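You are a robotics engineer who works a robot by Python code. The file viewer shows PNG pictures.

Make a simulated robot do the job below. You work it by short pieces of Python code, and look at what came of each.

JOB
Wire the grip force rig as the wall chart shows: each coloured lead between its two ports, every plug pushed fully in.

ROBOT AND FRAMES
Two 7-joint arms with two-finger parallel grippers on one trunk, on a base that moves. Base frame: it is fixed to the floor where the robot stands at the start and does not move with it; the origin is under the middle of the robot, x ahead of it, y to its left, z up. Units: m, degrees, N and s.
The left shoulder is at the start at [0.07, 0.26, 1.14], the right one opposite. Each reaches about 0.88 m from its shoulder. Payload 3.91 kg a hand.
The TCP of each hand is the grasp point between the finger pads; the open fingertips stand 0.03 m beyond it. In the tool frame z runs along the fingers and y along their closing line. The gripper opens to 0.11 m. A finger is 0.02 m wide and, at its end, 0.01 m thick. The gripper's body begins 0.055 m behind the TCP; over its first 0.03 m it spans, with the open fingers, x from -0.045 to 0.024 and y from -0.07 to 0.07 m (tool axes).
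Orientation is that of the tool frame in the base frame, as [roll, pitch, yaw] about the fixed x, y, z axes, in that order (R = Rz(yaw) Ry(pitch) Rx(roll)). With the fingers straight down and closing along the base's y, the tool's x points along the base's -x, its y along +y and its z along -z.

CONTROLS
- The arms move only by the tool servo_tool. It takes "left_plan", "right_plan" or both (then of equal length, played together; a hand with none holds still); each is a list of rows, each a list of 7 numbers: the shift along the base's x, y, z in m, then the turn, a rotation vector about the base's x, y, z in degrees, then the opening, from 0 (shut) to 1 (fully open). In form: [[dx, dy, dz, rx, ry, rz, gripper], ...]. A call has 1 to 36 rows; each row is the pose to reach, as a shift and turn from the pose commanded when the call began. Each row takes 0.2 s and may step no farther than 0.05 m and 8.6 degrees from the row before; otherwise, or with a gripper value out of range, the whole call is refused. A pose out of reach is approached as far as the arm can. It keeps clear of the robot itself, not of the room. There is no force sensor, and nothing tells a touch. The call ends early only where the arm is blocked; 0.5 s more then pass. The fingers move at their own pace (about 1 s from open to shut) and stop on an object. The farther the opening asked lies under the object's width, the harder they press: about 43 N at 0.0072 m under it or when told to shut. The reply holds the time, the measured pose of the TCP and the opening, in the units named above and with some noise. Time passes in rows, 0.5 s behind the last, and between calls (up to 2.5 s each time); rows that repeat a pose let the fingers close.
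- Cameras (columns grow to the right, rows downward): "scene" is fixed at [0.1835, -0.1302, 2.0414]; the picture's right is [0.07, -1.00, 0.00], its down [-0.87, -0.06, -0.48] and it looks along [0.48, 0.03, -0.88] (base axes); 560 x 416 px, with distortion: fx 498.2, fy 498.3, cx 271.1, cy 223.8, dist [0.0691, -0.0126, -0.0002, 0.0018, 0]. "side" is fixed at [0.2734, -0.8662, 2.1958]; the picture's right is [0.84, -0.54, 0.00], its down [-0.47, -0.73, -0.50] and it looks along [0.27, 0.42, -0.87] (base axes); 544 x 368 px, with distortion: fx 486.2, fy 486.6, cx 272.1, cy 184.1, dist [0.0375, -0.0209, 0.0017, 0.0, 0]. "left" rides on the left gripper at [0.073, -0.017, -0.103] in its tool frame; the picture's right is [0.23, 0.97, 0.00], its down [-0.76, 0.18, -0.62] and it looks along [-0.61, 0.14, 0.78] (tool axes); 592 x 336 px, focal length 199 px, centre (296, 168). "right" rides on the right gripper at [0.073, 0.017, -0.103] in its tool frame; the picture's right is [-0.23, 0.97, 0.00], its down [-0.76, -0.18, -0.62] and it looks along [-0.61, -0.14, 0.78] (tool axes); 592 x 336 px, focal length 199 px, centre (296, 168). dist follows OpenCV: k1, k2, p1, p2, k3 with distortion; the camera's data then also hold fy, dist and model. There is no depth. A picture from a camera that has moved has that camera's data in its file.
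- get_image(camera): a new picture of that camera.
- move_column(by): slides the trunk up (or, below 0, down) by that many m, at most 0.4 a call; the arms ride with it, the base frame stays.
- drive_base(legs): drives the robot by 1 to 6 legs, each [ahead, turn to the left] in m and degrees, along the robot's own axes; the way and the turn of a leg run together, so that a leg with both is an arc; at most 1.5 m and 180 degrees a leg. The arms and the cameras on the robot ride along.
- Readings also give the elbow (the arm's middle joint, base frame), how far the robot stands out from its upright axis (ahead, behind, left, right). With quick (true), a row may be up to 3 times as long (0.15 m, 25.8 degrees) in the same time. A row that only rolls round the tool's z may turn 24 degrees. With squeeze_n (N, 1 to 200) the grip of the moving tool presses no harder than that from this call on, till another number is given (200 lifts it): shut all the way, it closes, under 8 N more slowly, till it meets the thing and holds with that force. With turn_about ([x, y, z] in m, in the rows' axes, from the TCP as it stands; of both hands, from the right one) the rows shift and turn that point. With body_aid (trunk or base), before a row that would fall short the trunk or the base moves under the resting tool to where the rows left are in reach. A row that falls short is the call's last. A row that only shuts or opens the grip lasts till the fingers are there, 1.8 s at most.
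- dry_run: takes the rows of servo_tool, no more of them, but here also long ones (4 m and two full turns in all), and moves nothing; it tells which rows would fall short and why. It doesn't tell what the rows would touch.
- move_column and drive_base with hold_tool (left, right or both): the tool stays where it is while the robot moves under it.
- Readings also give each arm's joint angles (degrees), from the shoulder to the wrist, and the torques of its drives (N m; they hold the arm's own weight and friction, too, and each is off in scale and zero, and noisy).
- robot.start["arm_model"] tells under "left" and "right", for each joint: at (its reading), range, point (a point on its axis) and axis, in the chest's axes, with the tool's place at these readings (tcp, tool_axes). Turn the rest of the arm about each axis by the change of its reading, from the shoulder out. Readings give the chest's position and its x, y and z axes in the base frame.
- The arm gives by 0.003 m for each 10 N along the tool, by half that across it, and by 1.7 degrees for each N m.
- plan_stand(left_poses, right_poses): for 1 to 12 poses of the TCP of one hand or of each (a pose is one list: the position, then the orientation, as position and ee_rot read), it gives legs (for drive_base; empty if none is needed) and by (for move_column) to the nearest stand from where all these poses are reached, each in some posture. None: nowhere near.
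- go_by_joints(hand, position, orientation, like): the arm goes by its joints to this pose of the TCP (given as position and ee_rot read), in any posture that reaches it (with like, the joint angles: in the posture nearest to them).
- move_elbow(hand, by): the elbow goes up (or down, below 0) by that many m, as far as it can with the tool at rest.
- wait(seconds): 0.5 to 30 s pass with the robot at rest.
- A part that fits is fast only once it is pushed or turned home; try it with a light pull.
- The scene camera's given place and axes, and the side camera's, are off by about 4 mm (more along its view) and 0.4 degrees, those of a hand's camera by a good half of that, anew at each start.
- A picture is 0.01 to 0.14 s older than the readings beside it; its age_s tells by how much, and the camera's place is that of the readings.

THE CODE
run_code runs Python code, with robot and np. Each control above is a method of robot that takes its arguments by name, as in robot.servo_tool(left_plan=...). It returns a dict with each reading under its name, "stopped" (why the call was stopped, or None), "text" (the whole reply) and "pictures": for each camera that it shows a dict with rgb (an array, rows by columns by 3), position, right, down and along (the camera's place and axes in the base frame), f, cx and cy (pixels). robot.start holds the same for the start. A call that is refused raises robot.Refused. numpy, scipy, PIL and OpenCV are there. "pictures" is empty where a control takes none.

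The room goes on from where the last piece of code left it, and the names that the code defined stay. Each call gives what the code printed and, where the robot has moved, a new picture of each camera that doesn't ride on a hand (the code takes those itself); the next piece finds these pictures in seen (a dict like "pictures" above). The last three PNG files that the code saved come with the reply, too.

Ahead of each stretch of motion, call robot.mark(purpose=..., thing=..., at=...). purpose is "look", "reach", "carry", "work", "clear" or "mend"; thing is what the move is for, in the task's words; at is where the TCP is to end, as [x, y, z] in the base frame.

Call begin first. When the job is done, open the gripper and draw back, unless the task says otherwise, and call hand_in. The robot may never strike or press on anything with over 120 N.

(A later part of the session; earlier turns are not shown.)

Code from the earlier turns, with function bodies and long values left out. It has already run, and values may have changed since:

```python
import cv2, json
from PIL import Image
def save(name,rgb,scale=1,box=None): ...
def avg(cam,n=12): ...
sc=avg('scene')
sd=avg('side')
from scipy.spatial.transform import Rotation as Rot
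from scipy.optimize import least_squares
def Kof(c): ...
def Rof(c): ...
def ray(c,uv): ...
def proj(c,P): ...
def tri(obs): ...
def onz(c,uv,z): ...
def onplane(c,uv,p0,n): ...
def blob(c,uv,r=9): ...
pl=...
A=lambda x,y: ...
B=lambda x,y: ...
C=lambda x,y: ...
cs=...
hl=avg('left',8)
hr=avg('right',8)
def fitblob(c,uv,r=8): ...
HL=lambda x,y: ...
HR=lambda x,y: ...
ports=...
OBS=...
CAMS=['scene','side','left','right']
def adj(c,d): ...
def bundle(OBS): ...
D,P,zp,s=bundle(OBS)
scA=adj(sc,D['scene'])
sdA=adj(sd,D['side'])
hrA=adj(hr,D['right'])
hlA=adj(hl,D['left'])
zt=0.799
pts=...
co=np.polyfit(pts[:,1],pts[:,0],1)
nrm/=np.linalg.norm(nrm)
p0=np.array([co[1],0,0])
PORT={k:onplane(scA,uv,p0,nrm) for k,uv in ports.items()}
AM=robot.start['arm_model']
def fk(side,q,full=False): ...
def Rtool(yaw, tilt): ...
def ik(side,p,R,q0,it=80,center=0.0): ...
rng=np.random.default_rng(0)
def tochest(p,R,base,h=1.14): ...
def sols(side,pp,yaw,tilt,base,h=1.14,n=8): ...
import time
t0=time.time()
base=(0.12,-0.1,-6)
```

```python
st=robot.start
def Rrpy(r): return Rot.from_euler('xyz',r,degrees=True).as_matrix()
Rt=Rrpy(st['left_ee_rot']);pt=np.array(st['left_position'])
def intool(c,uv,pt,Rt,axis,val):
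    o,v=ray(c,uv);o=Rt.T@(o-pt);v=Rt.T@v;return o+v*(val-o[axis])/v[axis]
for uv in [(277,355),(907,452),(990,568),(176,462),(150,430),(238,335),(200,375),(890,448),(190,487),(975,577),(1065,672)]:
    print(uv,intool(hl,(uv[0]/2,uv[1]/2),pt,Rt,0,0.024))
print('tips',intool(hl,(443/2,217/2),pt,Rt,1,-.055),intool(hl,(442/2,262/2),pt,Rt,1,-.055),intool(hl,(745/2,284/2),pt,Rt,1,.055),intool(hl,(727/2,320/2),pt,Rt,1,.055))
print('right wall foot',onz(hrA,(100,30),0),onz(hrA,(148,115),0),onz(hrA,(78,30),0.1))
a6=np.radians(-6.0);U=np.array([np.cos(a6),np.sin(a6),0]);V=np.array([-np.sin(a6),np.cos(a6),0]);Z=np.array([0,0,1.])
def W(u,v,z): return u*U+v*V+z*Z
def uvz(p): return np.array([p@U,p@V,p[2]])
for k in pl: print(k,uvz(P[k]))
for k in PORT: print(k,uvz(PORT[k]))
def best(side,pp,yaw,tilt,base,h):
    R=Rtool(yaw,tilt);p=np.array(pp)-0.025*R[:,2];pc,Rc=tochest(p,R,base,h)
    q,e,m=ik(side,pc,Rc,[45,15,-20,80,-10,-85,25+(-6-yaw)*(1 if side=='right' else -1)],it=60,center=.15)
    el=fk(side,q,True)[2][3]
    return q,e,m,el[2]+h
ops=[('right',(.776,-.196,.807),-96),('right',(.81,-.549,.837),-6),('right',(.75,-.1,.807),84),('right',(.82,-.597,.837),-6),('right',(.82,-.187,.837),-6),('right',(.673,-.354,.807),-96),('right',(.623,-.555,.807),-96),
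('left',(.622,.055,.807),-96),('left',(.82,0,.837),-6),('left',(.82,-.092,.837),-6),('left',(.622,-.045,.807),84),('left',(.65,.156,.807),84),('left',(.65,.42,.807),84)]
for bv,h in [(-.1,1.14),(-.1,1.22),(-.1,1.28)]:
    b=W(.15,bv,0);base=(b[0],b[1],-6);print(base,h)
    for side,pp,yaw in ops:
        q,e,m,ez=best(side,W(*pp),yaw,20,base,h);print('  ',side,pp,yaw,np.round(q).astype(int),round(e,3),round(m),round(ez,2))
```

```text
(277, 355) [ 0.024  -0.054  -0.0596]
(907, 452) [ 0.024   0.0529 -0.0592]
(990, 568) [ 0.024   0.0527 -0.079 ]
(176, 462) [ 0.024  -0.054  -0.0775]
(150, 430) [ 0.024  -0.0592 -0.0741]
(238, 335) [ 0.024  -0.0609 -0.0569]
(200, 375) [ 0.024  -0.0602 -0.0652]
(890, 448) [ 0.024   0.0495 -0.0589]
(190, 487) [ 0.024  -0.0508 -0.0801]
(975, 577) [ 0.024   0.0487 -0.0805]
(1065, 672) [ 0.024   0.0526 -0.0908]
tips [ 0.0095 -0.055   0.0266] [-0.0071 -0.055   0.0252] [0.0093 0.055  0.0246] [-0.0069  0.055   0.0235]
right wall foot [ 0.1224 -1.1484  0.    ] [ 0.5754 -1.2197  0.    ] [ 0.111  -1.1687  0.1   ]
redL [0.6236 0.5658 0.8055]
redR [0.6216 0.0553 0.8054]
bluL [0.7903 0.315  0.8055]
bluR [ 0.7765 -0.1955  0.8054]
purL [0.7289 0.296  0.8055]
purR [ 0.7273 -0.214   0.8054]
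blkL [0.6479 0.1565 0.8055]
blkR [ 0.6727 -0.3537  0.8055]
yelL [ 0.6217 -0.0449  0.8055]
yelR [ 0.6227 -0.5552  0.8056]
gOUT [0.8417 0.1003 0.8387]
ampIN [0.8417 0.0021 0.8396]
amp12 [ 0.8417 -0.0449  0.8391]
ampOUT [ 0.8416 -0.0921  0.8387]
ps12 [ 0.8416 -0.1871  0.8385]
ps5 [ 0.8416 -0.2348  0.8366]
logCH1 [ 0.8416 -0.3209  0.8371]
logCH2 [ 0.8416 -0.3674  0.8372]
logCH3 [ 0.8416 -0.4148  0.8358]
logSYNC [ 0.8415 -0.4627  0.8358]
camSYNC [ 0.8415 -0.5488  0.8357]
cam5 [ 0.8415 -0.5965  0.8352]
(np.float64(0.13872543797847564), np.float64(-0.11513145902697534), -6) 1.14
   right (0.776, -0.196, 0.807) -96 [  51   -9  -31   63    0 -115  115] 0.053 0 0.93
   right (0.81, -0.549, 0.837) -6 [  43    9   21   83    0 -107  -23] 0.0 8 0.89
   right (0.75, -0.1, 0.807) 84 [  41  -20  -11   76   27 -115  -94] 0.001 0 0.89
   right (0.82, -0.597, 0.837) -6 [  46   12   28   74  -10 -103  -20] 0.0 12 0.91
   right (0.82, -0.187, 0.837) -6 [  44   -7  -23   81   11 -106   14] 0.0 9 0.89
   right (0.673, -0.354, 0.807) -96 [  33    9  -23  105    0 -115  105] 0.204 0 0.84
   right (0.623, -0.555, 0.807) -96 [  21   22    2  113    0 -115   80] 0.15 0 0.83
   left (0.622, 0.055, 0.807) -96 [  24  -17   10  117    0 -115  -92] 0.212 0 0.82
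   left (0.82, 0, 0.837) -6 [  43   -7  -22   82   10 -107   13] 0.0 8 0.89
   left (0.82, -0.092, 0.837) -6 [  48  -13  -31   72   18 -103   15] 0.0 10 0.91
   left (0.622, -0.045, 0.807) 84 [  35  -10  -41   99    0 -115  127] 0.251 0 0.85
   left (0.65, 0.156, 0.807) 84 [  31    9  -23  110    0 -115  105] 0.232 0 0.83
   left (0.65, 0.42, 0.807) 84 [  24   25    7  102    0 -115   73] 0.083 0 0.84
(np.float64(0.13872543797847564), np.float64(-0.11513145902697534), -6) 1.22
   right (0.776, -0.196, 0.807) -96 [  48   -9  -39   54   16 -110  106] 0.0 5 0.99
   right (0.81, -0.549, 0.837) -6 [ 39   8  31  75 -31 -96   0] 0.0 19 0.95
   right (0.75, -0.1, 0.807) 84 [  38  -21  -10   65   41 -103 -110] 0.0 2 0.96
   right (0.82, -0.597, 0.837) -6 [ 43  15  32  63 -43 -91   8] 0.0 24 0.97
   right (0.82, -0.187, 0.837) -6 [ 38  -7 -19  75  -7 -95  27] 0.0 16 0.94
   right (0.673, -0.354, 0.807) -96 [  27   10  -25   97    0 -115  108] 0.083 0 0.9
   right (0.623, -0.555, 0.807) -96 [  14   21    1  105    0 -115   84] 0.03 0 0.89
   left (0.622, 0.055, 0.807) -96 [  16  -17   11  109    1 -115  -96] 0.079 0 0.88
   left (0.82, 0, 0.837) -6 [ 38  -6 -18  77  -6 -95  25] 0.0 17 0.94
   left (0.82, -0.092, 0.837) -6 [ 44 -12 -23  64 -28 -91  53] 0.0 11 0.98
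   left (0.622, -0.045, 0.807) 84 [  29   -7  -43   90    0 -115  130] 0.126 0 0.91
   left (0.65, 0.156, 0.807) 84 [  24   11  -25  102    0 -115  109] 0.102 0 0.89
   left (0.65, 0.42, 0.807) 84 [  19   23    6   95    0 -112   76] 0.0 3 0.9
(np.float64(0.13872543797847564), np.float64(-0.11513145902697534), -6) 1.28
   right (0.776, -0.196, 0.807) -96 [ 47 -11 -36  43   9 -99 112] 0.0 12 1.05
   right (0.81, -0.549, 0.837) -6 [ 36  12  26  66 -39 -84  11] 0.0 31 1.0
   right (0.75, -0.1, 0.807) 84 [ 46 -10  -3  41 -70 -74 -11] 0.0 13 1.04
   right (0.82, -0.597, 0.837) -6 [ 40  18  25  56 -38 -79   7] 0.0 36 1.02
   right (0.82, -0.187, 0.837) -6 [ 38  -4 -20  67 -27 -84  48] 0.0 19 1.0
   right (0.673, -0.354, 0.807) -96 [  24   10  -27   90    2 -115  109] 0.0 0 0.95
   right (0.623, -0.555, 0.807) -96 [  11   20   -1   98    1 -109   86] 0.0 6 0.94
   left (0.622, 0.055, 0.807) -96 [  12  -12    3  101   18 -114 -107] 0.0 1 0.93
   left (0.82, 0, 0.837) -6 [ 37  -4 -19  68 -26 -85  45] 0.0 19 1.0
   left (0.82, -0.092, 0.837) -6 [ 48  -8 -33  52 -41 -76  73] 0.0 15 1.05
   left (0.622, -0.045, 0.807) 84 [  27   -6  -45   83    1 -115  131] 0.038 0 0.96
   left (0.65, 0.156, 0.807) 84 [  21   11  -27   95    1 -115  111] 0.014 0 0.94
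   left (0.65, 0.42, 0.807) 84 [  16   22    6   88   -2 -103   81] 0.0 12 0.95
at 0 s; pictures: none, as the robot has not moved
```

```python
def best2(side,pp,yaw,tilt,base,h):
    R=Rtool(yaw,tilt);p=np.array(pp)-0.025*R[:,2];pc,Rc=tochest(p,R,base,h);out=[]
    for j3 in (-25,10):
        q,e,m=ik(side,pc,Rc,[35,10,j3,75,0,-90,-j3+(-6-yaw)*(1 if side=='right' else -1)],it=40,center=.15)
        out.append((min(m,q[3]-20) if e<.002 else -e*1000,q))
    return max(out,key=lambda x:x[0])
for bu,bv,h in [(.15,-.08,1.30),(.15,-.08,1.33),(.15,-.08,1.36),(.13,-.08,1.30),(.13,-.08,1.32),(.15,-.04,1.32),(.11,-.08,1.28)]:
    b=W(bu,bv,0);base=(b[0],b[1],-6)
    print(bu,bv,h,[round(best2(side,W(*pp),yaw,20,base,h)[0]) for side,pp,yaw in ops])
print(robot.plan_stand.__doc__)
```

```text
0.15 -0.08 1.3 [13, 34, 14, 34, 19, 4, 11, 5, 18, 13, -4, 1, 14]
0.15 -0.08 1.33 [12, 37, 15, 28, 20, 9, 16, 9, 19, 12, 5, 6, 19]
0.15 -0.08 1.36 [-2, 33, 11, 19, 21, 14, 21, 9, 19, 11, 10, 11, 24]
0.13 -0.08 1.3 [10, 36, 14, 26, 19, 6, 12, 6, 18, 11, 2, 3, 15]
0.13 -0.08 1.32 [-5, 34, 11, 21, 20, 9, 15, 9, 18, 10, 5, 6, 19]
0.15 -0.04 1.32 [17, 35, 15, 20, 22, 9, 17, 10, 17, 7, 5, 4, 15]
0.11 -0.08 1.28 [-5, 34, 10, 20, 18, 5, 10, 4, 17, 9, 1, 1, 14]
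None
at 0 s; pictures: none, as the robot has not moved
```

```python
b=W(.15,-.07,0);print(b)
hd=np.degrees(np.arctan2(b[1]+0.0005,b[0]-0.0011));dist=np.hypot(b[0]-.0011,b[1]+.0005)
q,e,m,ez=best('right',W(.74,-.19,.93),-96,20,(b[0],b[1],-6),1.33);print(q,e,m,ez)
q0=np.array(AM['right']['at'])
for s_ in np.linspace(0,1,11):
    t,R_,pts,ax=fk('right',q0+(q-q0)*s_,True);print(round(s_,1),t+[.15,-.07,1.33],R_[:,2],pts[3]+[.15,-.07,1.33])
robot.mark(purpose='reach',thing='blue lead, right plug',at=[0.752,-0.276,0.83])
r=robot.move_column(by=0.19)
r=robot.drive_base(legs=[[0,float(hd+0.1)],[float(dist),0],[0,float(-6-hd)]])
print(r['text'])
```

```text
[ 0.1419 -0.0853  0.    ]
[  40.9718   -4.7581  -33.3746   71.3517    0.6133 -115.      116.9025] 0.031137291638027836 0.0 1.0635735313538683
0.0 [ 0.4942 -0.2457  1.3242] [ 0.0012  0.0023 -1.    ] [ 0.4701 -0.4947  1.5633]
0.1 [ 0.538  -0.1548  1.3211] [ 0.0907  0.295  -0.9512] [ 0.5102 -0.4738  1.5279]
0.2 [ 0.577  -0.0682  1.3372] [ 0.1595  0.5823 -0.7972] [ 0.5441 -0.4527  1.4849]
0.3 [ 0.6215 -0.0015  1.3677] [ 0.2526  0.79   -0.5587] [ 0.5702 -0.4313  1.4356]
0.4 [0.6793 0.0339 1.3984] [ 0.4049  0.863  -0.3022] [ 0.5874 -0.4098  1.3816]
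0.5 [0.75   0.0336 1.4089] [ 0.6123  0.7814 -0.1206] [ 0.595  -0.3882  1.3247]
0.6 [0.8221 0.0019 1.3807] [ 0.8183  0.5671 -0.0939] [ 0.5924 -0.3666  1.2668]
0.7 [ 0.8748 -0.0498  1.306 ] [ 0.9281  0.2781 -0.2475] [ 0.5796 -0.3451  1.2099]
0.8 [ 0.8865 -0.1061  1.1931] [ 0.8496 -0.0093 -0.5273] [ 0.5571 -0.3238  1.1559]
0.9 [ 0.8441 -0.1517  1.0651] [ 0.5431 -0.2225 -0.8097] [ 0.5254 -0.3026  1.1066]
1.0 [ 0.7509 -0.1761  0.952 ] [ 0.0562 -0.3146 -0.9476] [ 0.4858 -0.2817  1.0636]
time_s: 7.6
left_position: [0.4528, -0.0274, 1.3648]
left_ee_rot: [-179.9, 0.0, 174.0]
left_grip_width: 0.1098
left_joint angles: [145.4, 18.5, -88.6, 126.3, -66.6, 52.3, -149.7]
left_joint torques: [11.71, 1.49, 5.14, -6.34, 0.11, 0.02, -0.04]
left_elbow: [0.4528, 0.2369, 1.6329]
right_position: [0.465, -0.2948, 1.3237]
right_ee_rot: [179.9, 0.0, 173.9]
right_grip_width: 0.1098
right_joint angles: [132.2, 30.3, -82.9, 132.2, -83.8, 45.7, -163.1]
right_joint torques: [13.16, -2.3, 5.09, -5.21, -0.14, 0.1, -0.02]
right_elbow: [0.4162, -0.5395, 1.5631]
trunk travel left (down, up): [-0.84, 0.1]
robot x, y, heading: [0.1377, -0.0881, -5.9]
stands out: [0.399, 0.284, 0.415, 0.49]
chest position: [0.1402, -0.083, 1.3289]
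chest axes: [[0.9943, -0.1064, -0.0005], [0.1064, 0.9943, -0.0007], [0.0006, 0.0007, 1.0]]
at 8 s; pictures: scene, side
```

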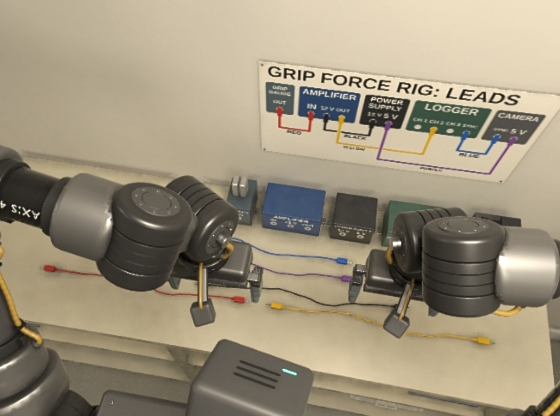

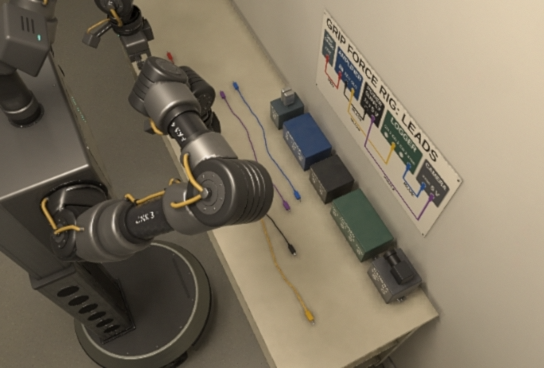

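```python
RD=r
def chest(rd=None):
    rd=rd or RD
    return np.array(rd['chest position']),np.array(rd['chest axes']).T
print(chest()[1])
for sd_ in('left','right'):
    c0,Rc=chest(); t,R_=fk(sd_,RD[sd_+'_joint angles']); print(c0+Rc@t, c0+Rc.T@t, RD[sd_+'_position'])
def rotm(a,th):
    K=np.array([[0,-a[2],a[1]],[a[2],0,-a[0]],[-a[1],a[0],0]]);return np.eye(3)+np.sin(th)*K+(1-np.cos(th))*K@K
MM={s:dict(ax=np.array([np.array(a)/np.linalg.norm(a) for a in AM[s]['axis']]),pt=np.array(AM[s]['point']),at=np.array(AM[s]['at']),T=np.array(AM[s]['tool_axes']).T,tcp=np.array(AM[s]['tcp']),rg=np.array(AM[s]['range'])) for s in AM}
def fk(side,q,full=False):
    m=MM[side];R=np.eye(3);t=np.zeros(3);pts=np.zeros((7,3));axs=np.zeros((7,3));dq=np.radians(np.array(q)-m['at'])
    for i in range(7):
        a=m['ax'][i];p=m['pt'][i];pts[i]=R@p+t;axs[i]=R@a;Ri=rotm(a,dq[i]);t=R@(p-Ri@p)+t;R=R@Ri
    if full: return R@m['tcp']+t,R@m['T'],pts,axs
    return R@m['tcp']+t,R@m['T']
def ik3(side,p,R,q0):
    q=np.array(q0,float);idx=[0,1,3,4,5,6]
    for i in range(25):
        t,Rr,pts,axs=fk(side,q,True);e=np.r_[p-t,0.3*Rot.from_matrix(R@Rr.T).as_rotvec()]
        if np.linalg.norm(e)<1e-4: break
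        J=np.vstack([np.cross(axs,t-pts).T,0.3*axs.T])[:,idx];dq=np.linalg.solve(J.T@J+1e-5*np.eye(6),J.T@e)
        dq*=min(1,0.5/np.abs(dq).max());q[idx]+=np.degrees(dq)
    q=(q+180)%360-180
    if abs(q[4])>90: q[4]+=180;q[5]*=-1;q[6]+=180;q=(q+180)%360-180
    lo,hi=MM[side]['rg'].T
    return q,np.linalg.norm(e),np.min(np.minimum(q-lo,hi-q))
def manifold(side,pp,yaw,tilt,dh=0,js=range(-110,111,15),roll=0):
    R=Rtool(yaw,tilt);p=W(*pp)-0.025*R[:,2];c0,Rc=chest();pc=Rc.T@(p-c0-dh*Z);out=[]
    for j3 in js:
        q,e,m=ik3(side,pc,Rc.T@R,[45+abs(j3)*.3,15,j3,70,0,-80,-j3+(-6-yaw)*(1 if side=='right' else -1)])
        if e<1e-3 and m>0 and q[3]>0: out.append((j3,round(m),np.round(q).astype(int)))
    return out
for side,pp,yaw in ops:
    for dz in (0,.06):
        o=manifold(side,np.array(pp)+[0,0,dz],yaw,20);print(side,pp,yaw,dz,[(a,b_) for a,b_,c_ in o])
```

```text
[[ 0.9943  0.1064  0.0006]
 [-0.1064  0.9943  0.0007]
 [-0.0005 -0.0007  1.    ]]
[ 0.4519 -0.0268  1.3641] [0.4329 0.0379 1.3646] [0.4528, -0.0274, 1.3648]
[ 0.4642 -0.294   1.3231] [ 0.5015 -0.2206  1.3232] [0.465, -0.2948, 1.3237]
right (0.776, -0.196, 0.807) -96 0 [(-20, 2)]
right (0.776, -0.196, 0.807) -96 0.06 [(-35, 13)]
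right (0.81, -0.549, 0.837) -6 0 [(-110, 37), (-95, 39), (-80, 34), (-65, 30), (-50, 28), (-35, 27), (-20, 27), (-5, 30), (10, 37), (25, 36)]
right (0.81, -0.549, 0.837) -6 0.06 [(-110, 37), (-95, 33), (-80, 27), (-65, 23), (-50, 19), (-35, 16), (-20, 15), (-5, 15), (10, 18), (25, 29)]
right (0.75, -0.1, 0.807) 84 0 [(-110, 25), (-95, 25), (-80, 22), (-65, 18), (-50, 17), (-35, 17), (-20, 19), (-5, 16)]
right (0.75, -0.1, 0.807) 84 0.06 [(-110, 29), (-95, 24), (-80, 16), (-65, 10), (-50, 6), (-35, 4), (-20, 3), (10, 3)]
right (0.82, -0.597, 0.837) -6 0 [(-110, 34), (-95, 29), (-80, 24), (-65, 20), (-50, 18), (-35, 19), (-20, 23), (-5, 27), (10, 33), (25, 40), (40, 33)]
right (0.82, -0.597, 0.837) -6 0.06 [(-110, 37), (-95, 33), (-80, 28), (-65, 24), (-50, 22), (-35, 20), (-20, 21), (-5, 23), (10, 28), (25, 38)]
right (0.82, -0.187, 0.837) -6 0 [(-110, 29), (-95, 29), (-80, 26), (-65, 26), (-50, 28), (-35, 28), (-20, 20), (-5, 5)]
right (0.82, -0.187, 0.837) -6 0.06 [(-110, 27), (-95, 21), (-80, 16), (-65, 13), (-50, 12), (-35, 13), (-20, 17)]
right (0.673, -0.354, 0.807) -96 0 [(-110, 7), (-65, 2), (-50, 8), (-35, 15), (-20, 9), (-5, 7)]
right (0.673, -0.354, 0.807) -96 0.06 [(-110, 2), (-80, 5), (-65, 15), (-50, 26), (-35, 33), (10, 4)]
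right (0.623, -0.555, 0.807) -96 0 [(-110, 18), (-95, 11), (-80, 6), (-65, 0), (-20, 5), (-5, 17), (10, 16)]
right (0.623, -0.555, 0.807) -96 0.06 [(-110, 10), (-95, 3), (-50, 7), (-35, 17), (-20, 30), (-5, 6), (10, 6), (25, 4)]
left (0.622, 0.055, 0.807) -96 0 [(-110, 37), (-95, 31), (-80, 22), (-65, 13), (-50, 4), (-20, 3), (-5, 14), (10, 5)]
left (0.622, 0.055, 0.807) -96 0.06 [(-110, 37), (-95, 26), (-80, 16), (-65, 6), (-35, 5), (-20, 18), (-5, 25), (10, 1)]
left (0.82, 0, 0.837) -6 0 [(-110, 22), (-95, 24), (-80, 25), (-65, 25), (-50, 24), (-35, 22), (-20, 9), (-5, 0)]
left (0.82, 0, 0.837) -6 0.06 [(-110, 25), (-95, 21), (-80, 17), (-65, 15), (-50, 15), (-35, 20)]
left (0.82, -0.092, 0.837) -6 0 [(-80, 5), (-65, 9), (-50, 11), (-35, 9)]
left (0.82, -0.092, 0.837) -6 0.06 [(-110, 9), (-95, 10), (-80, 11), (-65, 12), (-50, 13)]
left (0.622, -0.045, 0.807) 84 0 [(-65, 0), (-50, 5), (-35, 4)]
left (0.622, -0.045, 0.807) 84 0.06 [(-95, 2), (-80, 8), (-65, 6)]
left (0.65, 0.156, 0.807) 84 0 [(-110, 4), (-80, 1), (-65, 9), (-50, 18), (-35, 6), (-20, 5), (-5, 1)]
left (0.65, 0.156, 0.807) 84 0.06 [(-95, 0), (-80, 11), (-65, 22), (-50, 31)]
left (0.65, 0.42, 0.807) 84 0 [(-110, 18), (-95, 12), (-80, 7), (-65, 2), (-5, 18), (10, 18)]
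left (0.65, 0.42, 0.807) 84 0.06 [(-110, 11), (-95, 4), (-50, 5), (-35, 13), (-20, 24), (-5, 8), (10, 8), (25, 4)]
at 8 s; pictures: none, as the robot has not moved
```

```python
for i in (0,1,2,5,6,7,10,11):
    side,pp,yaw=ops[i]
    for dz,tilt in ((0,20),(.07,20)):
        o=manifold(side,np.array(pp)+[0,0,dz],yaw,tilt,js=range(-130,41,15));print(side,pp,yaw,dz)
        for a,b_,c_ in o: print('     ',b_,c_)
```

```text
right (0.776, -0.196, 0.807) -96 0
right (0.776, -0.196, 0.807) -96 0.07
      11 [  46   -7  -25   50  -24 -104  136]
right (0.81, -0.549, 0.837) -6 0
      17 [  80   38 -130   54  -28    8  121]
      32 [  75   40 -115   52  -36    4  111]
      41 [  70   41 -100   50  -43   -1  101]
      36 [ 65  41 -85  48 -48  -7  92]
      32 [ 59  40 -70  46 -52 -14  84]
      29 [ 55  39 -55  44 -55 -22  75]
      27 [ 50  37 -40  43 -57 -31  66]
      27 [ 46  34 -25  43 -57 -40  56]
      29 [ 43  31 -10  44 -55 -50  46]
      34 [ 39  26   5  47 -50 -60  32]
      41 [ 36  18  20  53 -35 -71   8]
      27 [ 43   4  35  53  33 -72 -66]
right (0.81, -0.549, 0.837) -6 0.07
      17 [  90   43 -130   65  -35    6  121]
      32 [  84   45 -115   63  -43    1  113]
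      34 [  78   46 -100   61  -50   -4  105]
      28 [ 71  46 -85  59 -56 -10  98]
      23 [ 65  46 -70  57 -61 -17  91]
      19 [ 60  44 -55  55 -65 -24  84]
      15 [ 54  41 -40  53 -69 -33  77]
      13 [ 50  38 -25  52 -71 -43  70]
      12 [ 47  34 -10  51 -72 -53  62]
      14 [ 44  28   5  52 -70 -65  51]
      21 [ 41  22  20  56 -63 -77  35]
right (0.75, -0.1, 0.807) 84 0
      17 [  76    0 -130   51  -31   22   65]
      25 [  72    2 -115   46  -44   16   52]
      25 [  68    2 -100   41  -54    9   40]
      23 [ 64   1 -85  36 -61  -1  29]
      19 [ 61   0 -70  32 -65 -12  18]
      17 [ 57  -1 -55  29 -67 -24   9]
      17 [ 54  -2 -40  29 -67 -37   1]
      18 [ 50  -3 -25  31 -66 -50  -8]
      17 [ 45  -6 -10  35 -61 -64 -19]
right (0.75, -0.1, 0.807) 84 0.07
      17 [  86    4 -130   64  -32   20   72]
      29 [  81    6 -115   61  -45   15   60]
      27 [  75    8 -100   57  -57    7   50]
      18 [ 70   7 -85  53 -66  -2  41]
      11 [ 65   6 -70  49 -73 -13  33]
      6 [ 60   4 -55  46 -78 -25  25]
      3 [ 57   1 -40  43 -81 -38  19]
      1 [ 53  -2 -25  41 -83 -52  12]
      0 [ 50  -5 -10  41 -84 -66   4]
      3 [ 34 -20   5  67   2 -99 -85]
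right (0.673, -0.354, 0.807) -96 0
      17 [  80   14 -130   74  -65   -8 -114]
      10 [  74   18 -115   72  -74  -17 -121]
      2 [  67   20 -100   69  -82  -26 -127]
      6 [ 49  17 -55  59  78  59  42]
      13 [ 45  13 -40  55  71  72  39]
      10 [  22   11  -25   83    0 -105  108]
      8 [  22    6  -10   80  -38 -107  133]
right (0.673, -0.354, 0.807) -96 0.07
      15 [  89   16 -130   86  -69   -5 -109]
      4 [  82   20 -115   83  -80  -13 -114]
      3 [ 67  23 -85  77  81  31  60]
      13 [ 61  21 -70  73  71  41  58]
      24 [ 55  18 -55  69  60  52  59]
      35 [ 50  12 -40  62  45  65  65]
      7 [ 39 -16   5  70 -63  49 153]
right (0.623, -0.555, 0.807) -96 0
      17 [  80   41 -130   83  -57  -17 -134]
      20 [  73   45 -115   81  -64  -22 -140]
      13 [  65   47 -100   80  -71  -28 -145]
      8 [  57   47  -85   78  -76  -35 -149]
      2 [  50   47  -70   76  -82  -41 -154]
      3 [ 32  36 -25  70  81  67  14]
      9 [ 29  30 -10  67  75  78  10]
      17 [ 11  19   5  88 -12 -98  93]
      14 [  17   16   20   81  -67 -101  132]
      1 [ 28  11  35  66  71 114 -19]
right (0.623, -0.555, 0.807) -96 0.07
      17 [  89   45 -130   93  -65  -16 -131]
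      11 [  82   49 -115   91  -73  -21 -135]
      4 [  73   50 -100   90  -80  -26 -138]
      6 [ 49  47 -55  84  78  44  36]
      16 [ 43  43 -40  81  68  51  35]
      28 [ 39  37 -25  77  56  61  37]
      40 [ 38  27 -10  68  30  75  52]
      5 [  13   21    5   98   -3 -110   83]
      4 [  16   13   20   97  -35 -111  100]
left (0.622, 0.055, 0.807) -96 0
      17 [  80   22 -130   92  -28   -4   67]
      32 [  72   27 -115   91  -39   -7   60]
      34 [  64   29 -100   90  -50  -11   54]
      25 [ 56  29 -85  88 -59 -16  48]
      16 [ 48  28 -70  87 -68 -22  42]
      7 [ 41  25 -55  85 -77 -29  37]
      10 [  27    6  -10   76   74   59 -154]
      19 [  28   -2    5   71   61   71 -153]
      1 [  12  -22   20   93  -21 -104  -85]
left (0.622, 0.055, 0.807) -96 0.07
      17 [  89   25 -130  102  -31   -3   73]
      32 [  81   29 -115  101  -44   -6   68]
      29 [  72   31 -100  100  -55  -10   63]
      19 [ 64  32 -85  99 -65 -14  59]
      8 [ 55  30 -70  97 -76 -19  55]
      2 [  41   21  -40   93   82   33 -131]
      16 [  36   14  -25   89   68   42 -131]
      28 [  34    5  -10   85   52   52 -129]
left (0.622, -0.045, 0.807) 84 0
      2 [  74  -21 -130   53  -74    4 -100]
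      2 [  68  -18 -115   47  -82  -10 -108]
      1 [ 51 -17 -55  32  83  72  51]
      5 [  27  -11  -40   69  -19 -110  148]
left (0.622, -0.045, 0.807) 84 0.07
      3 [  86  -20 -130   69  -73   10  -90]
      9 [ 65 -14 -85  52  75  33  74]
      7 [ 60 -16 -70  46  67  49  73]
      4 [ 56 -19 -55  37  59  65  74]
left (0.65, 0.156, 0.807) 84 0
      17 [  79    7 -130   77  -67   -8 -105]
      7 [  73   11 -115   74  -77  -17 -111]
      6 [ 53  13 -70  64  78  49  57]
      15 [ 48  10 -55  60  69  62  55]
      25 [ 44   5 -40  53  59  76  57]
      6 [  20    6  -25   85  -14 -109  125]
      3 [  20    0  -10   82  -48 -112  146]
left (0.65, 0.156, 0.807) 84 0.07
      14 [  89    9 -130   89  -70   -4  -99]
      2 [  82   13 -115   86  -82  -12 -104]
      8 [ 66  16 -85  80  76  30  71]
      20 [ 59  14 -70  76  64  41  71]
      33 [ 53  10 -55  71  51  52  74]
      26 [ 48   3 -40  63  31  65  85]
at 8 s; pictures: none, as the robot has not moved
```

```python
def ikw(side,pp,yaw,tilt,q0,dh=0,d=0.025,center=.15,it=50):
    R=Rtool(yaw,tilt);p=W(*pp)-d*R[:,2];c0,Rc=chest();return ik(side,Rc.T@(p-c0-dh*Z),Rc.T@R,q0,it=it,center=center)
for i in (0,5,6,10,11,12):
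    side,pp,yaw=ops[i];print(side,pp,yaw)
    for dh in (0,.04,.08):
      for tilt in (10,20):
        o=[]
        for dz in (0,.05):
            q,e,m=ikw(side,np.array(pp)+[0,0,dz],yaw,tilt,[35,5,-25,75,0,-100,110],dh);o.append((np.round(q).astype(int).tolist(),round(m) if e<.002 else -round(e*1000)))
        print('   ',dh,tilt,o)
def pose(side,rd=None):
    rd=rd or RD;return np.array(rd[side+'_position']),Rrpy(rd[side+'_ee_rot'])
p,R=pose('right');Rg=Rtool(-96,20);pg=W(.776,-.196,.86)-.025*Rg[:,2]
d=robot.dry_run(right_plan=[list(pg-p)+list(Rot.from_matrix(Rg@R.T).as_rotvec(degrees=True))+[.4]]);print(d['text'])
```

```text
right (0.776, -0.196, 0.807) -96
    0 10 [([42, -8, -23, 44, 1, -90, 111], 15), ([42, -7, -25, 55, 13, -100, 100], 15)]
    0 20 [([47, -10, -33, 34, 2, -89, 117], 13), ([45, -8, -37, 47, 18, -100, 103], 15)]
    0.04 10 [([45, -9, -23, 30, -5, -79, 117], 14), ([42, -8, -23, 47, 3, -92, 109], 15)]
    0.04 20 [([53, -15, -32, 10, 0, -73, 120], -6), ([46, -9, -34, 38, 5, -92, 114], 14)]
    0.08 10 [([51, -12, -24, 9, -7, -64, 120], -14), ([44, -9, -23, 34, -4, -82, 116], 14)]
    0.08 20 [([51, -13, -35, 8, -9, -69, 130], -36), ([53, -14, -33, 13, -1, -75, 120], 9)]
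right (0.673, -0.354, 0.807) -96
    0 10 [([19, 7, -13, 85, 5, -104, 95], 11), ([20, 7, -11, 92, 2, -112, 96], 3)]
    0 20 [([22, 12, -27, 83, 6, -106, 105], 9), ([23, 12, -24, 90, 1, -114, 106], 1)]
    0.04 10 [([19, 7, -14, 78, 6, -97, 94], 18), ([19, 7, -13, 86, 4, -106, 95], 9)]
    0.04 20 [([22, 11, -30, 75, 12, -98, 101], 17), ([22, 12, -27, 84, 5, -107, 105], 8)]
    0.08 10 [([19, 6, -13, 70, 6, -89, 95], 26), ([19, 7, -14, 80, 6, -99, 94], 16)]
    0.08 20 [([22, 9, -30, 67, 15, -91, 99], 24), ([22, 12, -29, 77, 11, -100, 102], 15)]
right (0.623, -0.555, 0.807) -96
    0 10 [([13, 14, 16, 87, -2, -100, 73], 15), ([14, 15, 16, 94, 1, -108, 70], 7)]
    0 20 [([11, 21, 1, 88, 1, -98, 85], 17), ([12, 21, 3, 96, 1, -107, 82], 8)]
    0.04 10 [([13, 13, 16, 80, -6, -93, 77], 22), ([13, 14, 16, 88, -1, -102, 72], 13)]
    0.04 20 [([11, 20, -1, 81, 0, -91, 87], 24), ([11, 21, 1, 90, 1, -100, 84], 15)]
    0.08 10 [([13, 14, 14, 72, -8, -85, 81], 30), ([13, 13, 16, 82, -5, -95, 76], 20)]
    0.08 20 [([11, 20, -3, 73, 0, -84, 89], 31), ([11, 20, 0, 83, 0, -93, 87], 22)]
left (0.622, -0.045, 0.807) 84
    0 10 [([24, -7, -46, 76, 18, -107, 117], 8), ([25, -8, -42, 84, 7, -115, 124], 0)]
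    0 20 [([29, -9, -54, 69, 16, -110, 124], 5), ([29, -9, -47, 78, 2, -115, 132], -29)]
    0.04 10 [([23, -9, -46, 68, 24, -99, 111], 14), ([24, -7, -45, 78, 15, -108, 119], 7)]
    0.04 20 [([28, -11, -55, 59, 25, -102, 116], 12), ([29, -9, -53, 71, 13, -112, 126], 3)]
    0.08 10 [([23, -11, -42, 60, 15, -91, 117], 12), ([24, -9, -47, 70, 24, -101, 111], 14)]
    0.08 20 [([28, -13, -51, 50, 15, -93, 124], 10), ([29, -10, -56, 62, 25, -104, 117], 11)]
left (0.65, 0.156, 0.807) 84
    0 10 [([17, 6, -21, 89, 5, -107, 103], 8), ([19, 5, -18, 96, 1, -115, 105], 0)]
    0 20 [([22, 9, -34, 86, 5, -109, 113], 6), ([22, 9, -30, 93, 0, -115, 114], -22)]
    0.04 10 [([17, 5, -23, 82, 11, -100, 100], 15), ([17, 5, -20, 90, 4, -108, 104], 7)]
    0.04 20 [([22, 9, -38, 78, 14, -102, 108], 13), ([22, 9, -33, 87, 4, -111, 114], 4)]
    0.08 10 [([17, 4, -22, 74, 12, -92, 98], 23), ([17, 6, -22, 84, 9, -101, 101], 14)]
    0.08 20 [([21, 7, -39, 70, 21, -95, 102], 20), ([22, 9, -37, 80, 11, -104, 110], 11)]
left (0.65, 0.42, 0.807) 84
    0 10 [([17, 14, 15, 81, -4, -98, 75], 17), ([18, 15, 14, 88, 1, -107, 71], 8)]
    0 20 [([15, 21, 0, 83, 0, -97, 86], 18), ([16, 21, 1, 90, 1, -105, 82], 10)]
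    0.04 10 [([17, 15, 14, 74, -8, -91, 80], 24), ([17, 15, 15, 83, -2, -100, 74], 15)]
    0.04 20 [([15, 20, -2, 76, -1, -90, 88], 25), ([15, 21, 0, 84, 0, -99, 85], 16)]
    0.08 10 [([17, 15, 12, 66, -8, -83, 82], 32), ([17, 15, 15, 76, -7, -93, 79], 22)]
    0.08 20 [([16, 20, -4, 67, 0, -82, 89], 33), ([15, 20, -2, 78, -1, -92, 87], 23)]
right hand would fall short: row 1 (row 1: joint 3 at its end (1 is at the shoulder); short by 0.011 m and 2.0 degrees; another posture of the arm reaches the last pose; with body_aid the robot looks for a place from which the rows are in reach)
at 8 s; pictures: scene, side
```

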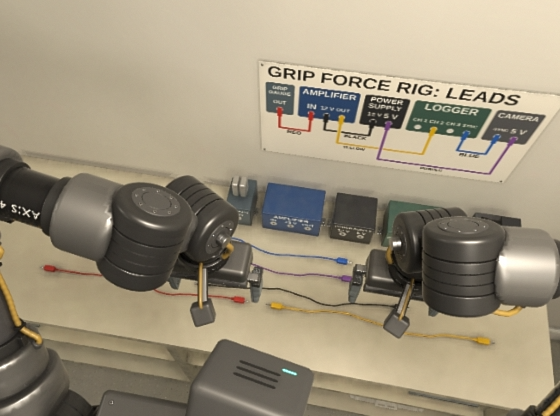

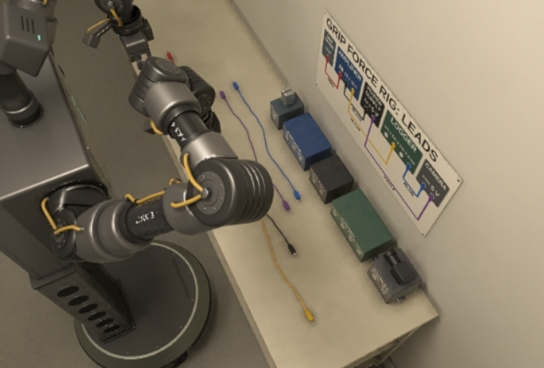

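```python
def sweep(side,q1,n=21):
    q0=np.array(RD[side+'_joint angles']);c0,Rc=chest();T=[]
    for s_ in np.linspace(0,1,n):
        t,R_=fk(side,q0+(q1-q0)*s_);T.append(c0+Rc@t)
    T=np.array(T);d=T[-1]-T[0];d/=np.linalg.norm(d);dev=np.linalg.norm((T-T[0])-np.outer((T-T[0])@d,d),axis=1)
    return round(dev.max(),3),round((T@U).max(),3),round((T@V).max(),3),round(T[:,2].min(),3)
for pp,yaw,tilt in [((.70,-.22,.97),-45,40),((.66,-.22,.97),-45,40),((.70,-.2,.95),-60,35),((.70,-.15,.97),-30,40),((.66,-.15,1.0),-20,45),((.72,-.2,.92),-70,30),((.7,-.1,.97),-45,35)]:
    for j3 in(-30,-60):
        q,e,m=ikw('right',pp,yaw,tilt,[45,5,j3,75,-20,-80,100],center=0.0);print(pp,yaw,tilt,np.round(q),round(e,3),round(m),sweep('right',q))
```

```text
(0.7, -0.22, 0.97) -45 40 [  38.   15.  -58.  106.   -2. -115.   90.] 0.012 0 (np.float64(0.274), np.float64(0.773), np.float64(-0.004), np.float64(0.989))
(0.7, -0.22, 0.97) -45 40 [  38.   15.  -58.  106.   -2. -115.   90.] 0.012 0 (np.float64(0.274), np.float64(0.773), np.float64(-0.004), np.float64(0.989))
(0.66, -0.22, 0.97) -45 40 [  37.   17.  -63.  113.    0. -115.   93.] 0.052 0 (np.float64(0.257), np.float64(0.739), np.float64(-0.005), np.float64(0.99))
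(0.66, -0.22, 0.97) -45 40 [  37.   17.  -63.  113.    0. -115.   93.] 0.052 0 (np.float64(0.257), np.float64(0.739), np.float64(-0.005), np.float64(0.99))
(0.7, -0.2, 0.95) -60 35 [  38.    7.  -55.   96.   -0. -115.   99.] 0.048 0 (np.float64(0.298), np.float64(0.801), np.float64(0.018), np.float64(0.97))
(0.7, -0.2, 0.95) -60 35 [  38.    7.  -55.   96.   -0. -115.   99.] 0.048 0 (np.float64(0.298), np.float64(0.801), np.float64(0.018), np.float64(0.97))
(0.7, -0.15, 0.97) -30 40 [  32.    5.  -47.  105.  -30. -111.   95.] 0.0 4 (np.float64(0.246), np.float64(0.747), np.float64(0.012), np.float64(0.989))
(0.7, -0.15, 0.97) -30 40 [  33.    6.  -48.  105.  -27. -111.   94.] 0.0 4 (np.float64(0.247), np.float64(0.748), np.float64(0.012), np.float64(0.989))
(0.66, -0.15, 1.0) -20 45 [  29.    8.  -48.  119.  -33. -113.   90.] 0.0 2 (np.float64(0.22), np.float64(0.694), np.float64(0.003), np.float64(1.018))
(0.66, -0.15, 1.0) -20 45 [  31.   10.  -53.  119.  -26. -113.   89.] 0.0 2 (np.float64(0.22), np.float64(0.695), np.float64(0.002), np.float64(1.018))
(0.72, -0.2, 0.92) -70 30 [  38.    3.  -48.   84.   -1. -115.  103.] 0.013 0 (np.float64(0.331), np.float64(0.839), np.float64(0.023), np.float64(0.941))
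(0.72, -0.2, 0.92) -70 30 [  38.    3.  -48.   84.   -1. -115.  103.] 0.013 0 (np.float64(0.331), np.float64(0.839), np.float64(0.023), np.float64(0.941))
(0.7, -0.1, 0.97) -45 35 [  42.   -1.  -61.   92.   -0. -115.   92.] 0.021 0 (np.float64(0.279), np.float64(0.779), np.float64(0.054), np.float64(0.99))
(0.7, -0.1, 0.97) -45 35 [  42.   -1.  -61.   92.   -0. -115.   92.] 0.021 0 (np.float64(0.279), np.float64(0.779), np.float64(0.054), np.float64(0.99))
at 8 s; pictures: none, as the robot has not moved
```

```python
from scipy.spatial.transform import Slerp
def simpath(side,q,way,dh=0,n=12,center=0.0):
    # way: list of (pp,yaw,tilt)
    mm=99;q=np.array(q,float)
    for a,b_ in zip(way[:-1],way[1:]):
        for s_ in np.linspace(0,1,n)[1:]:
            pp=np.array(a[0])*(1-s_)+np.array(b_[0])*s_
            q,e,m=ikw(side,pp,a[1]*(1-s_)+b_[1]*s_,a[2]*(1-s_)+b_[2]*s_,q,dh,center=center,it=5)
            mm=min(mm,m if e<.002 else -e*1000)
    return np.round(q),round(mm)
res=[]
for pp in [(.66,-.2,.93),(.66,-.12,.93),(.70,-.15,.93),(.62,-.15,.93),(.70,-.25,.93)]:
  for yaw,tilt in [(-20,35),(-40,30),(-6,30)]:
    for q0 in ([30,0,-25,90,-40,-90,80],[45,15,-55,90,-60,-40,90]):
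        q,e,m=ikw('right',pp,yaw,tilt,q0,center=0.05)
        if e<.002: print(pp,yaw,tilt,np.round(q),round(m),[float(x) for x in sweep('right',q)],simpath('right',q,[(pp,yaw,tilt),((.77,-.196,.86),-96,15),((.776,-.196,.807),-96,15)]))
```

```text
(0.66, -0.2, 0.93) -20 35 [  20.   13.  -39.  115.  -24. -103.   77.] 12 [0.251, 0.719, -0.005, 0.95] (array([ 44.,  -9., -28.,  40.,   4., -90., 111.]), 5)
(0.66, -0.2, 0.93) -40 30 [  28.   12.  -51.  109.   -2. -114.   82.] 1 [0.281, 0.751, 0.009, 0.952] (array([ 44., -10., -29.,  39.,  14., -89., 102.]), 1)
(0.66, -0.2, 0.93) -40 30 [  26.   10.  -46.  109.   -9. -114.   84.] 1 [0.28, 0.75, 0.009, 0.952] (array([ 44.,  -9., -29.,  40.,  10., -89., 107.]), 1)
(0.66, -0.2, 0.93) -6 30 [  12.    1.  -19.  116.  -28. -100.   46.] 15 [0.281, 0.728, 0.023, 0.952] (array([ 44.,  -9., -28.,  40.,   4., -90., 112.]), 7)
(0.66, -0.12, 0.93) -20 35 [  29.    8.  -56.  108.  -15. -105.   82.] 10 [0.24, 0.718, 0.022, 0.95] (array([ 44.,  -9., -29.,  40.,  10., -89., 107.]), 5)
(0.66, -0.12, 0.93) -20 35 [  26.    5.  -48.  107.  -29. -106.   89.] 9 [0.235, 0.714, 0.019, 0.95] (array([ 44.,  -9., -28.,  40.,   1., -90., 114.]), 5)
(0.66, -0.12, 0.93) -40 30 [  34.    4.  -59.  100.    0. -115.   88.] 0 [0.279, 0.751, 0.039, 0.952] (array([ 44., -10., -29.,  39.,  15., -89., 102.]), 0)
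(0.66, -0.12, 0.93) -40 30 [  33.    3.  -58.  100.   -2. -115.   88.] 0 [0.278, 0.75, 0.039, 0.952] (array([ 44., -10., -29.,  39.,  14., -89., 103.]), 0)
(0.66, -0.12, 0.93) -6 30 [  20.    2.  -36.  110.  -25. -101.   60.] 14 [0.26, 0.717, 0.036, 0.952] (array([ 44.,  -9., -29.,  40.,   7., -89., 109.]), 7)
(0.7, -0.15, 0.93) -20 35 [  28.    8.  -45.  104.  -24. -101.   80.] 14 [0.253, 0.75, 0.013, 0.95] (array([ 44.,  -9., -28.,  40.,   5., -90., 111.]), 8)
(0.7, -0.15, 0.93) -20 35 [  26.    4.  -37.  103.  -42. -102.   90.] 13 [0.245, 0.746, 0.006, 0.95] (array([ 44.,  -8., -28.,  40.,  -5., -90., 120.]), 7)
(0.7, -0.15, 0.93) -40 30 [  34.    5.  -52.   97.   -3. -110.   83.] 5 [0.292, 0.783, 0.031, 0.952] (array([ 44., -10., -29.,  39.,  13., -89., 103.]), 4)
(0.7, -0.15, 0.93) -40 30 [  32.    3.  -48.   96.  -11. -111.   87.] 4 [0.289, 0.781, 0.029, 0.952] (array([ 44.,  -9., -29.,  40.,   8., -89., 108.]), 4)
(0.7, -0.15, 0.93) -6 30 [ 21.  -0. -26. 105. -32. -98.  57.] 17 [0.277, 0.753, 0.029, 0.952] (array([ 44.,  -9., -28.,  40.,   4., -90., 111.]), 9)
(0.62, -0.15, 0.93) -20 35 [  26.   13.  -57.  117.  -13. -108.   83.] 7 [0.233, 0.686, 0.005, 0.95] (array([ 44., -10., -29.,  39.,  11., -89., 106.]), 3)
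(0.62, -0.15, 0.93) -20 35 [  20.    9.  -46.  117.  -31. -109.   88.] 6 [0.232, 0.682, 0.006, 0.95] (array([ 44.,  -8., -28.,  40.,  -0., -90., 116.]), 2)
(0.62, -0.15, 0.93) -6 30 [  13.    5.  -34.  119.  -24. -104.   58.] 11 [0.256, 0.686, 0.025, 0.952] (array([ 44.,  -9., -28.,  40.,   5., -90., 111.]), 5)
(0.7, -0.25, 0.93) -20 35 [ 18.  11. -24. 111. -34. -97.  71.] 18 [0.267, 0.757, -0.011, 0.95] (array([ 44.,  -8., -28.,  40.,   0., -90., 115.]), 7)
(0.7, -0.25, 0.93) -40 30 [  26.   13.  -38.  106.   -8. -108.   76.] 7 [0.294, 0.787, -0.001, 0.952] (array([ 44.,  -9., -29.,  39.,  10., -89., 106.]), 5)
(0.7, -0.25, 0.93) -40 30 [  23.    7.  -26.  105.  -31. -109.   86.] 6 [0.291, 0.783, -0.002, 0.952] (array([ 44.,  -8., -28.,  40.,  -3., -90., 118.]), 4)
(0.7, -0.25, 0.93) -6 30 [ 14.  -2.  -5. 112. -32. -96.  36.] 19 [0.3, 0.773, 0.019, 0.952] (array([ 44.,  -9., -28.,  40.,   4., -90., 112.]), 9)
(0.7, -0.25, 0.93) -6 30 [ 72.  29. -93. 108. -75. -47. 163.] 9 [0.075, 0.691, -0.201, 0.952] (array([ 58.,  -8., -37.,  16., -47., -71., 161.]), -183)
at 8 s; pictures: none, as the robot has not moved
```

```python
DG=0.025
def tcp_of(pp,yaw,tilt,d=DG):
    R=Rtool(yaw,tilt);return W(*pp)-d*R[:,2],R
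pp=(.70,-.25,.93);q,e,m=ikw('right',pp,-20,35,[30,0,-25,90,-40,-90,80],center=.05)
pg,Rg=tcp_of(pp,-20,35)
robot.mark(purpose='reach',thing='blue lead, right plug',at=[0.752,-0.268,0.83])
try:
    RD=robot.go_by_joints(hand='right',position=pg.tolist(),orientation=Rot.from_matrix(Rg).as_euler('xyz',degrees=True).tolist(),like=q.tolist());print(RD['text'])
    H1=avg('right',8);save('a.png',H1['rgb'][::-1,::-1],2)
except robot.Refused as ex: print('refused',ex)
print(pg)
```

```text
time_s: 12.7
left_position: [0.4501, -0.0268, 1.3653]
left_ee_rot: [-179.9, 0.0, 173.9]
left_grip_width: 0.1098
left_joint angles: [145.4, 18.5, -88.5, 126.3, -66.7, 52.4, -149.7]
left_joint torques: [11.92, 1.46, 5.3, -6.18, 0.08, 0.04, -0.03]
left_elbow: [0.4549, 0.2351, 1.6334]
right_position: [0.6577, -0.3169, 0.95]
right_ee_rot: [-179.8, 35.2, 160.1]
right_grip_width: 0.1098
right_joint angles: [19.0, 12.4, -26.7, 111.4, -29.8, -96.9, 70.0]
right_joint torques: [13.45, -0.61, 3.24, 6.28, 0.44, 0.18, 0.0]
right_elbow: [0.3216, -0.4347, 0.9883]
trunk travel left (down, up): [-0.84, 0.1]
robot x, y, heading: [0.1378, -0.0881, -5.9]
stands out: [0.578, 0.284, 0.414, 0.397]
chest position: [0.1407, -0.0846, 1.3291]
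chest axes: [[0.9943, -0.1064, -0.0003], [0.1064, 0.9943, 0.0001], [0.0003, -0.0001, 1.0]]
[ 0.6566 -0.3169  0.9505]
at 13 s; pictures: scene, side, a.png
```

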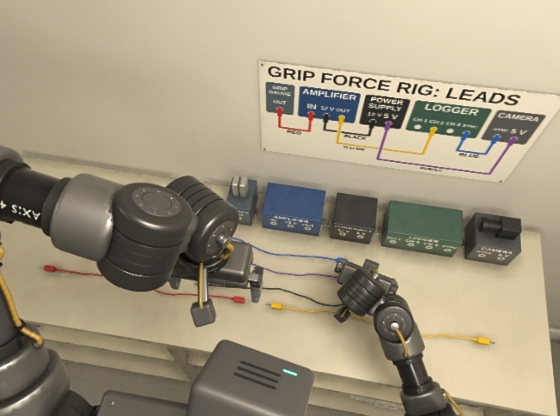

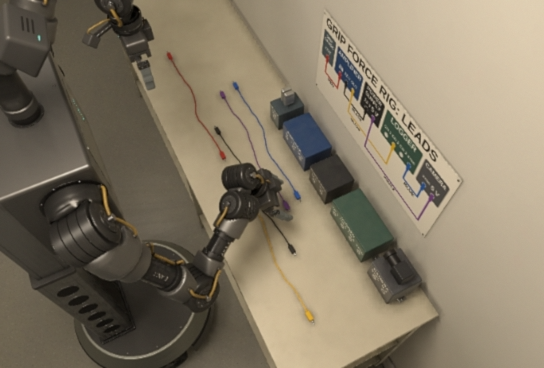

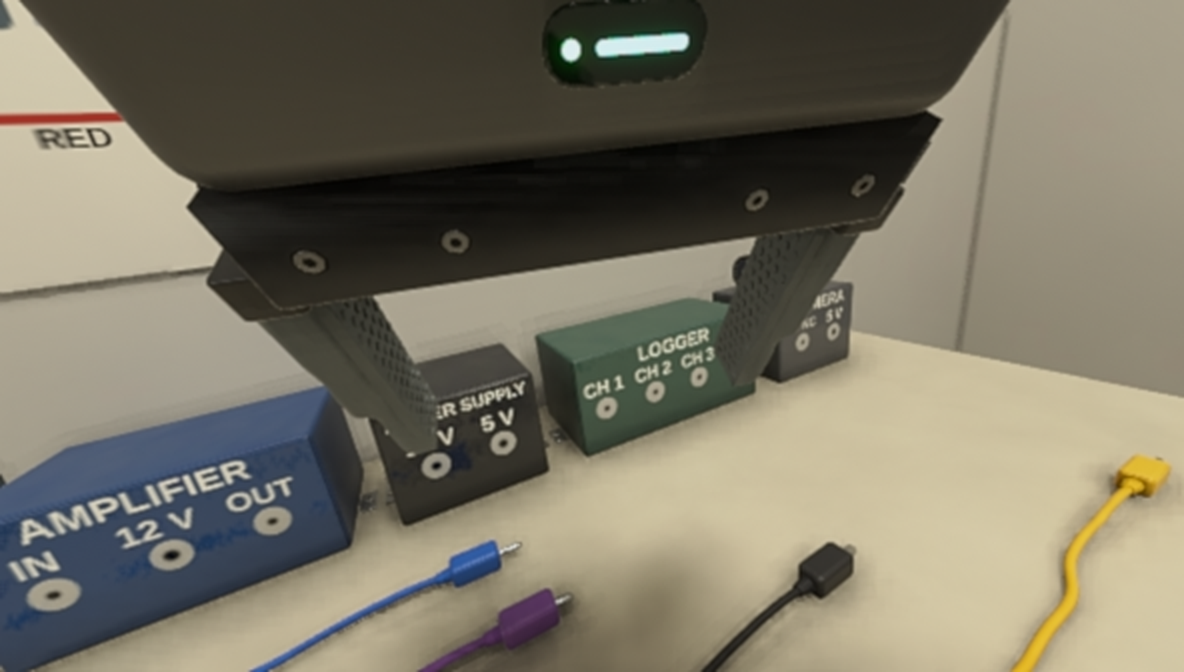

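```python
def avg(cam,n=12):
    ims=[];ps=[];Rs=[]
    for i in range(n):
        p=robot.get_image(camera=cam)['pictures'][cam];ims.append(p['rgb'].astype(np.float32));ps.append(p['position']);Rs.append(Rof(p))
    p=dict(p);p['rgb']=np.mean(ims,0);p['position']=np.mean(ps,0);p['sd']=np.std(ps,0)
    u_,s_,vt=np.linalg.svd(np.mean(Rs,0));p['right'],p['down'],p['along']=u_@vt;p['sdR']=np.std(Rs,0).max();p['name']=cam;return p
H1=avg('right',16);print(H1['position'],H1['sd'],H1['sdR'])
# work in upright (180 deg turned) hand pictures
def up(c):
    c=dict(c);c['rgb']=c['rgb'][::-1,::-1].copy();c['right']=-np.array(c['right']);c['down']=-np.array(c['down']);c['cx']=295.5;c['cy']=167.5;return c
def zoom(name,c,box,s,grid=10,pts=None):
    x0,y0,x1,y1=box;im=np.clip(c['rgb'],0,255).astype(np.float32)
    M=np.array([[1/s,0,x0],[0,1/s,y0]]);im=cv2.warpAffine(im,M,(int((x1-x0)*s),int((y1-y0)*s)),flags=cv2.INTER_CUBIC|cv2.WARP_INVERSE_MAP)
    im=np.clip(im,0,255).astype(np.uint8).copy()
    if grid:
        for x in range(int(np.ceil(x0/grid))*grid,int(x1),grid):
            X=int((x-x0)*s);cv2.line(im,(X,0),(X,8),(255,255,0),1);cv2.putText(im,str(x),(X+2,20),0,.4,(255,255,0),1)
        for y in range(int(np.ceil(y0/grid))*grid,int(y1),grid):
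            Y=int((y-y0)*s);cv2.line(im,(0,Y),(8,Y),(255,255,0),1);cv2.putText(im,str(y),(10,Y+4),0,.4,(255,255,0),1)
    if pts is not None:
        for p in np.atleast_2d(pts): cv2.drawMarker(im,(int(round((p[0]-x0)*s)),int(round((p[1]-y0)*s))),(0,255,0),cv2.MARKER_CROSS,9,1)
    if name: Image.fromarray(im).save(name)
    return im
U1=up(H1)
zoom('a.png',U1,(200,255,300,335),10,pts=proj(U1,[P['bluR'],P['purR']]))
zoom('b.png',U1,(0,150,440,320),3,20,pts=proj(U1,list(PORT.values())))
zoom('c.png',U1,(380,210,592,320),6,pts=proj(U1,[P['blkR'],P['yelR']]))
```

```text
[ 0.5497 -0.2598  0.9902] [0. 0. 0.] 2.220446049250313e-16
at 13 s; pictures: a.png, b.png, c.png
```

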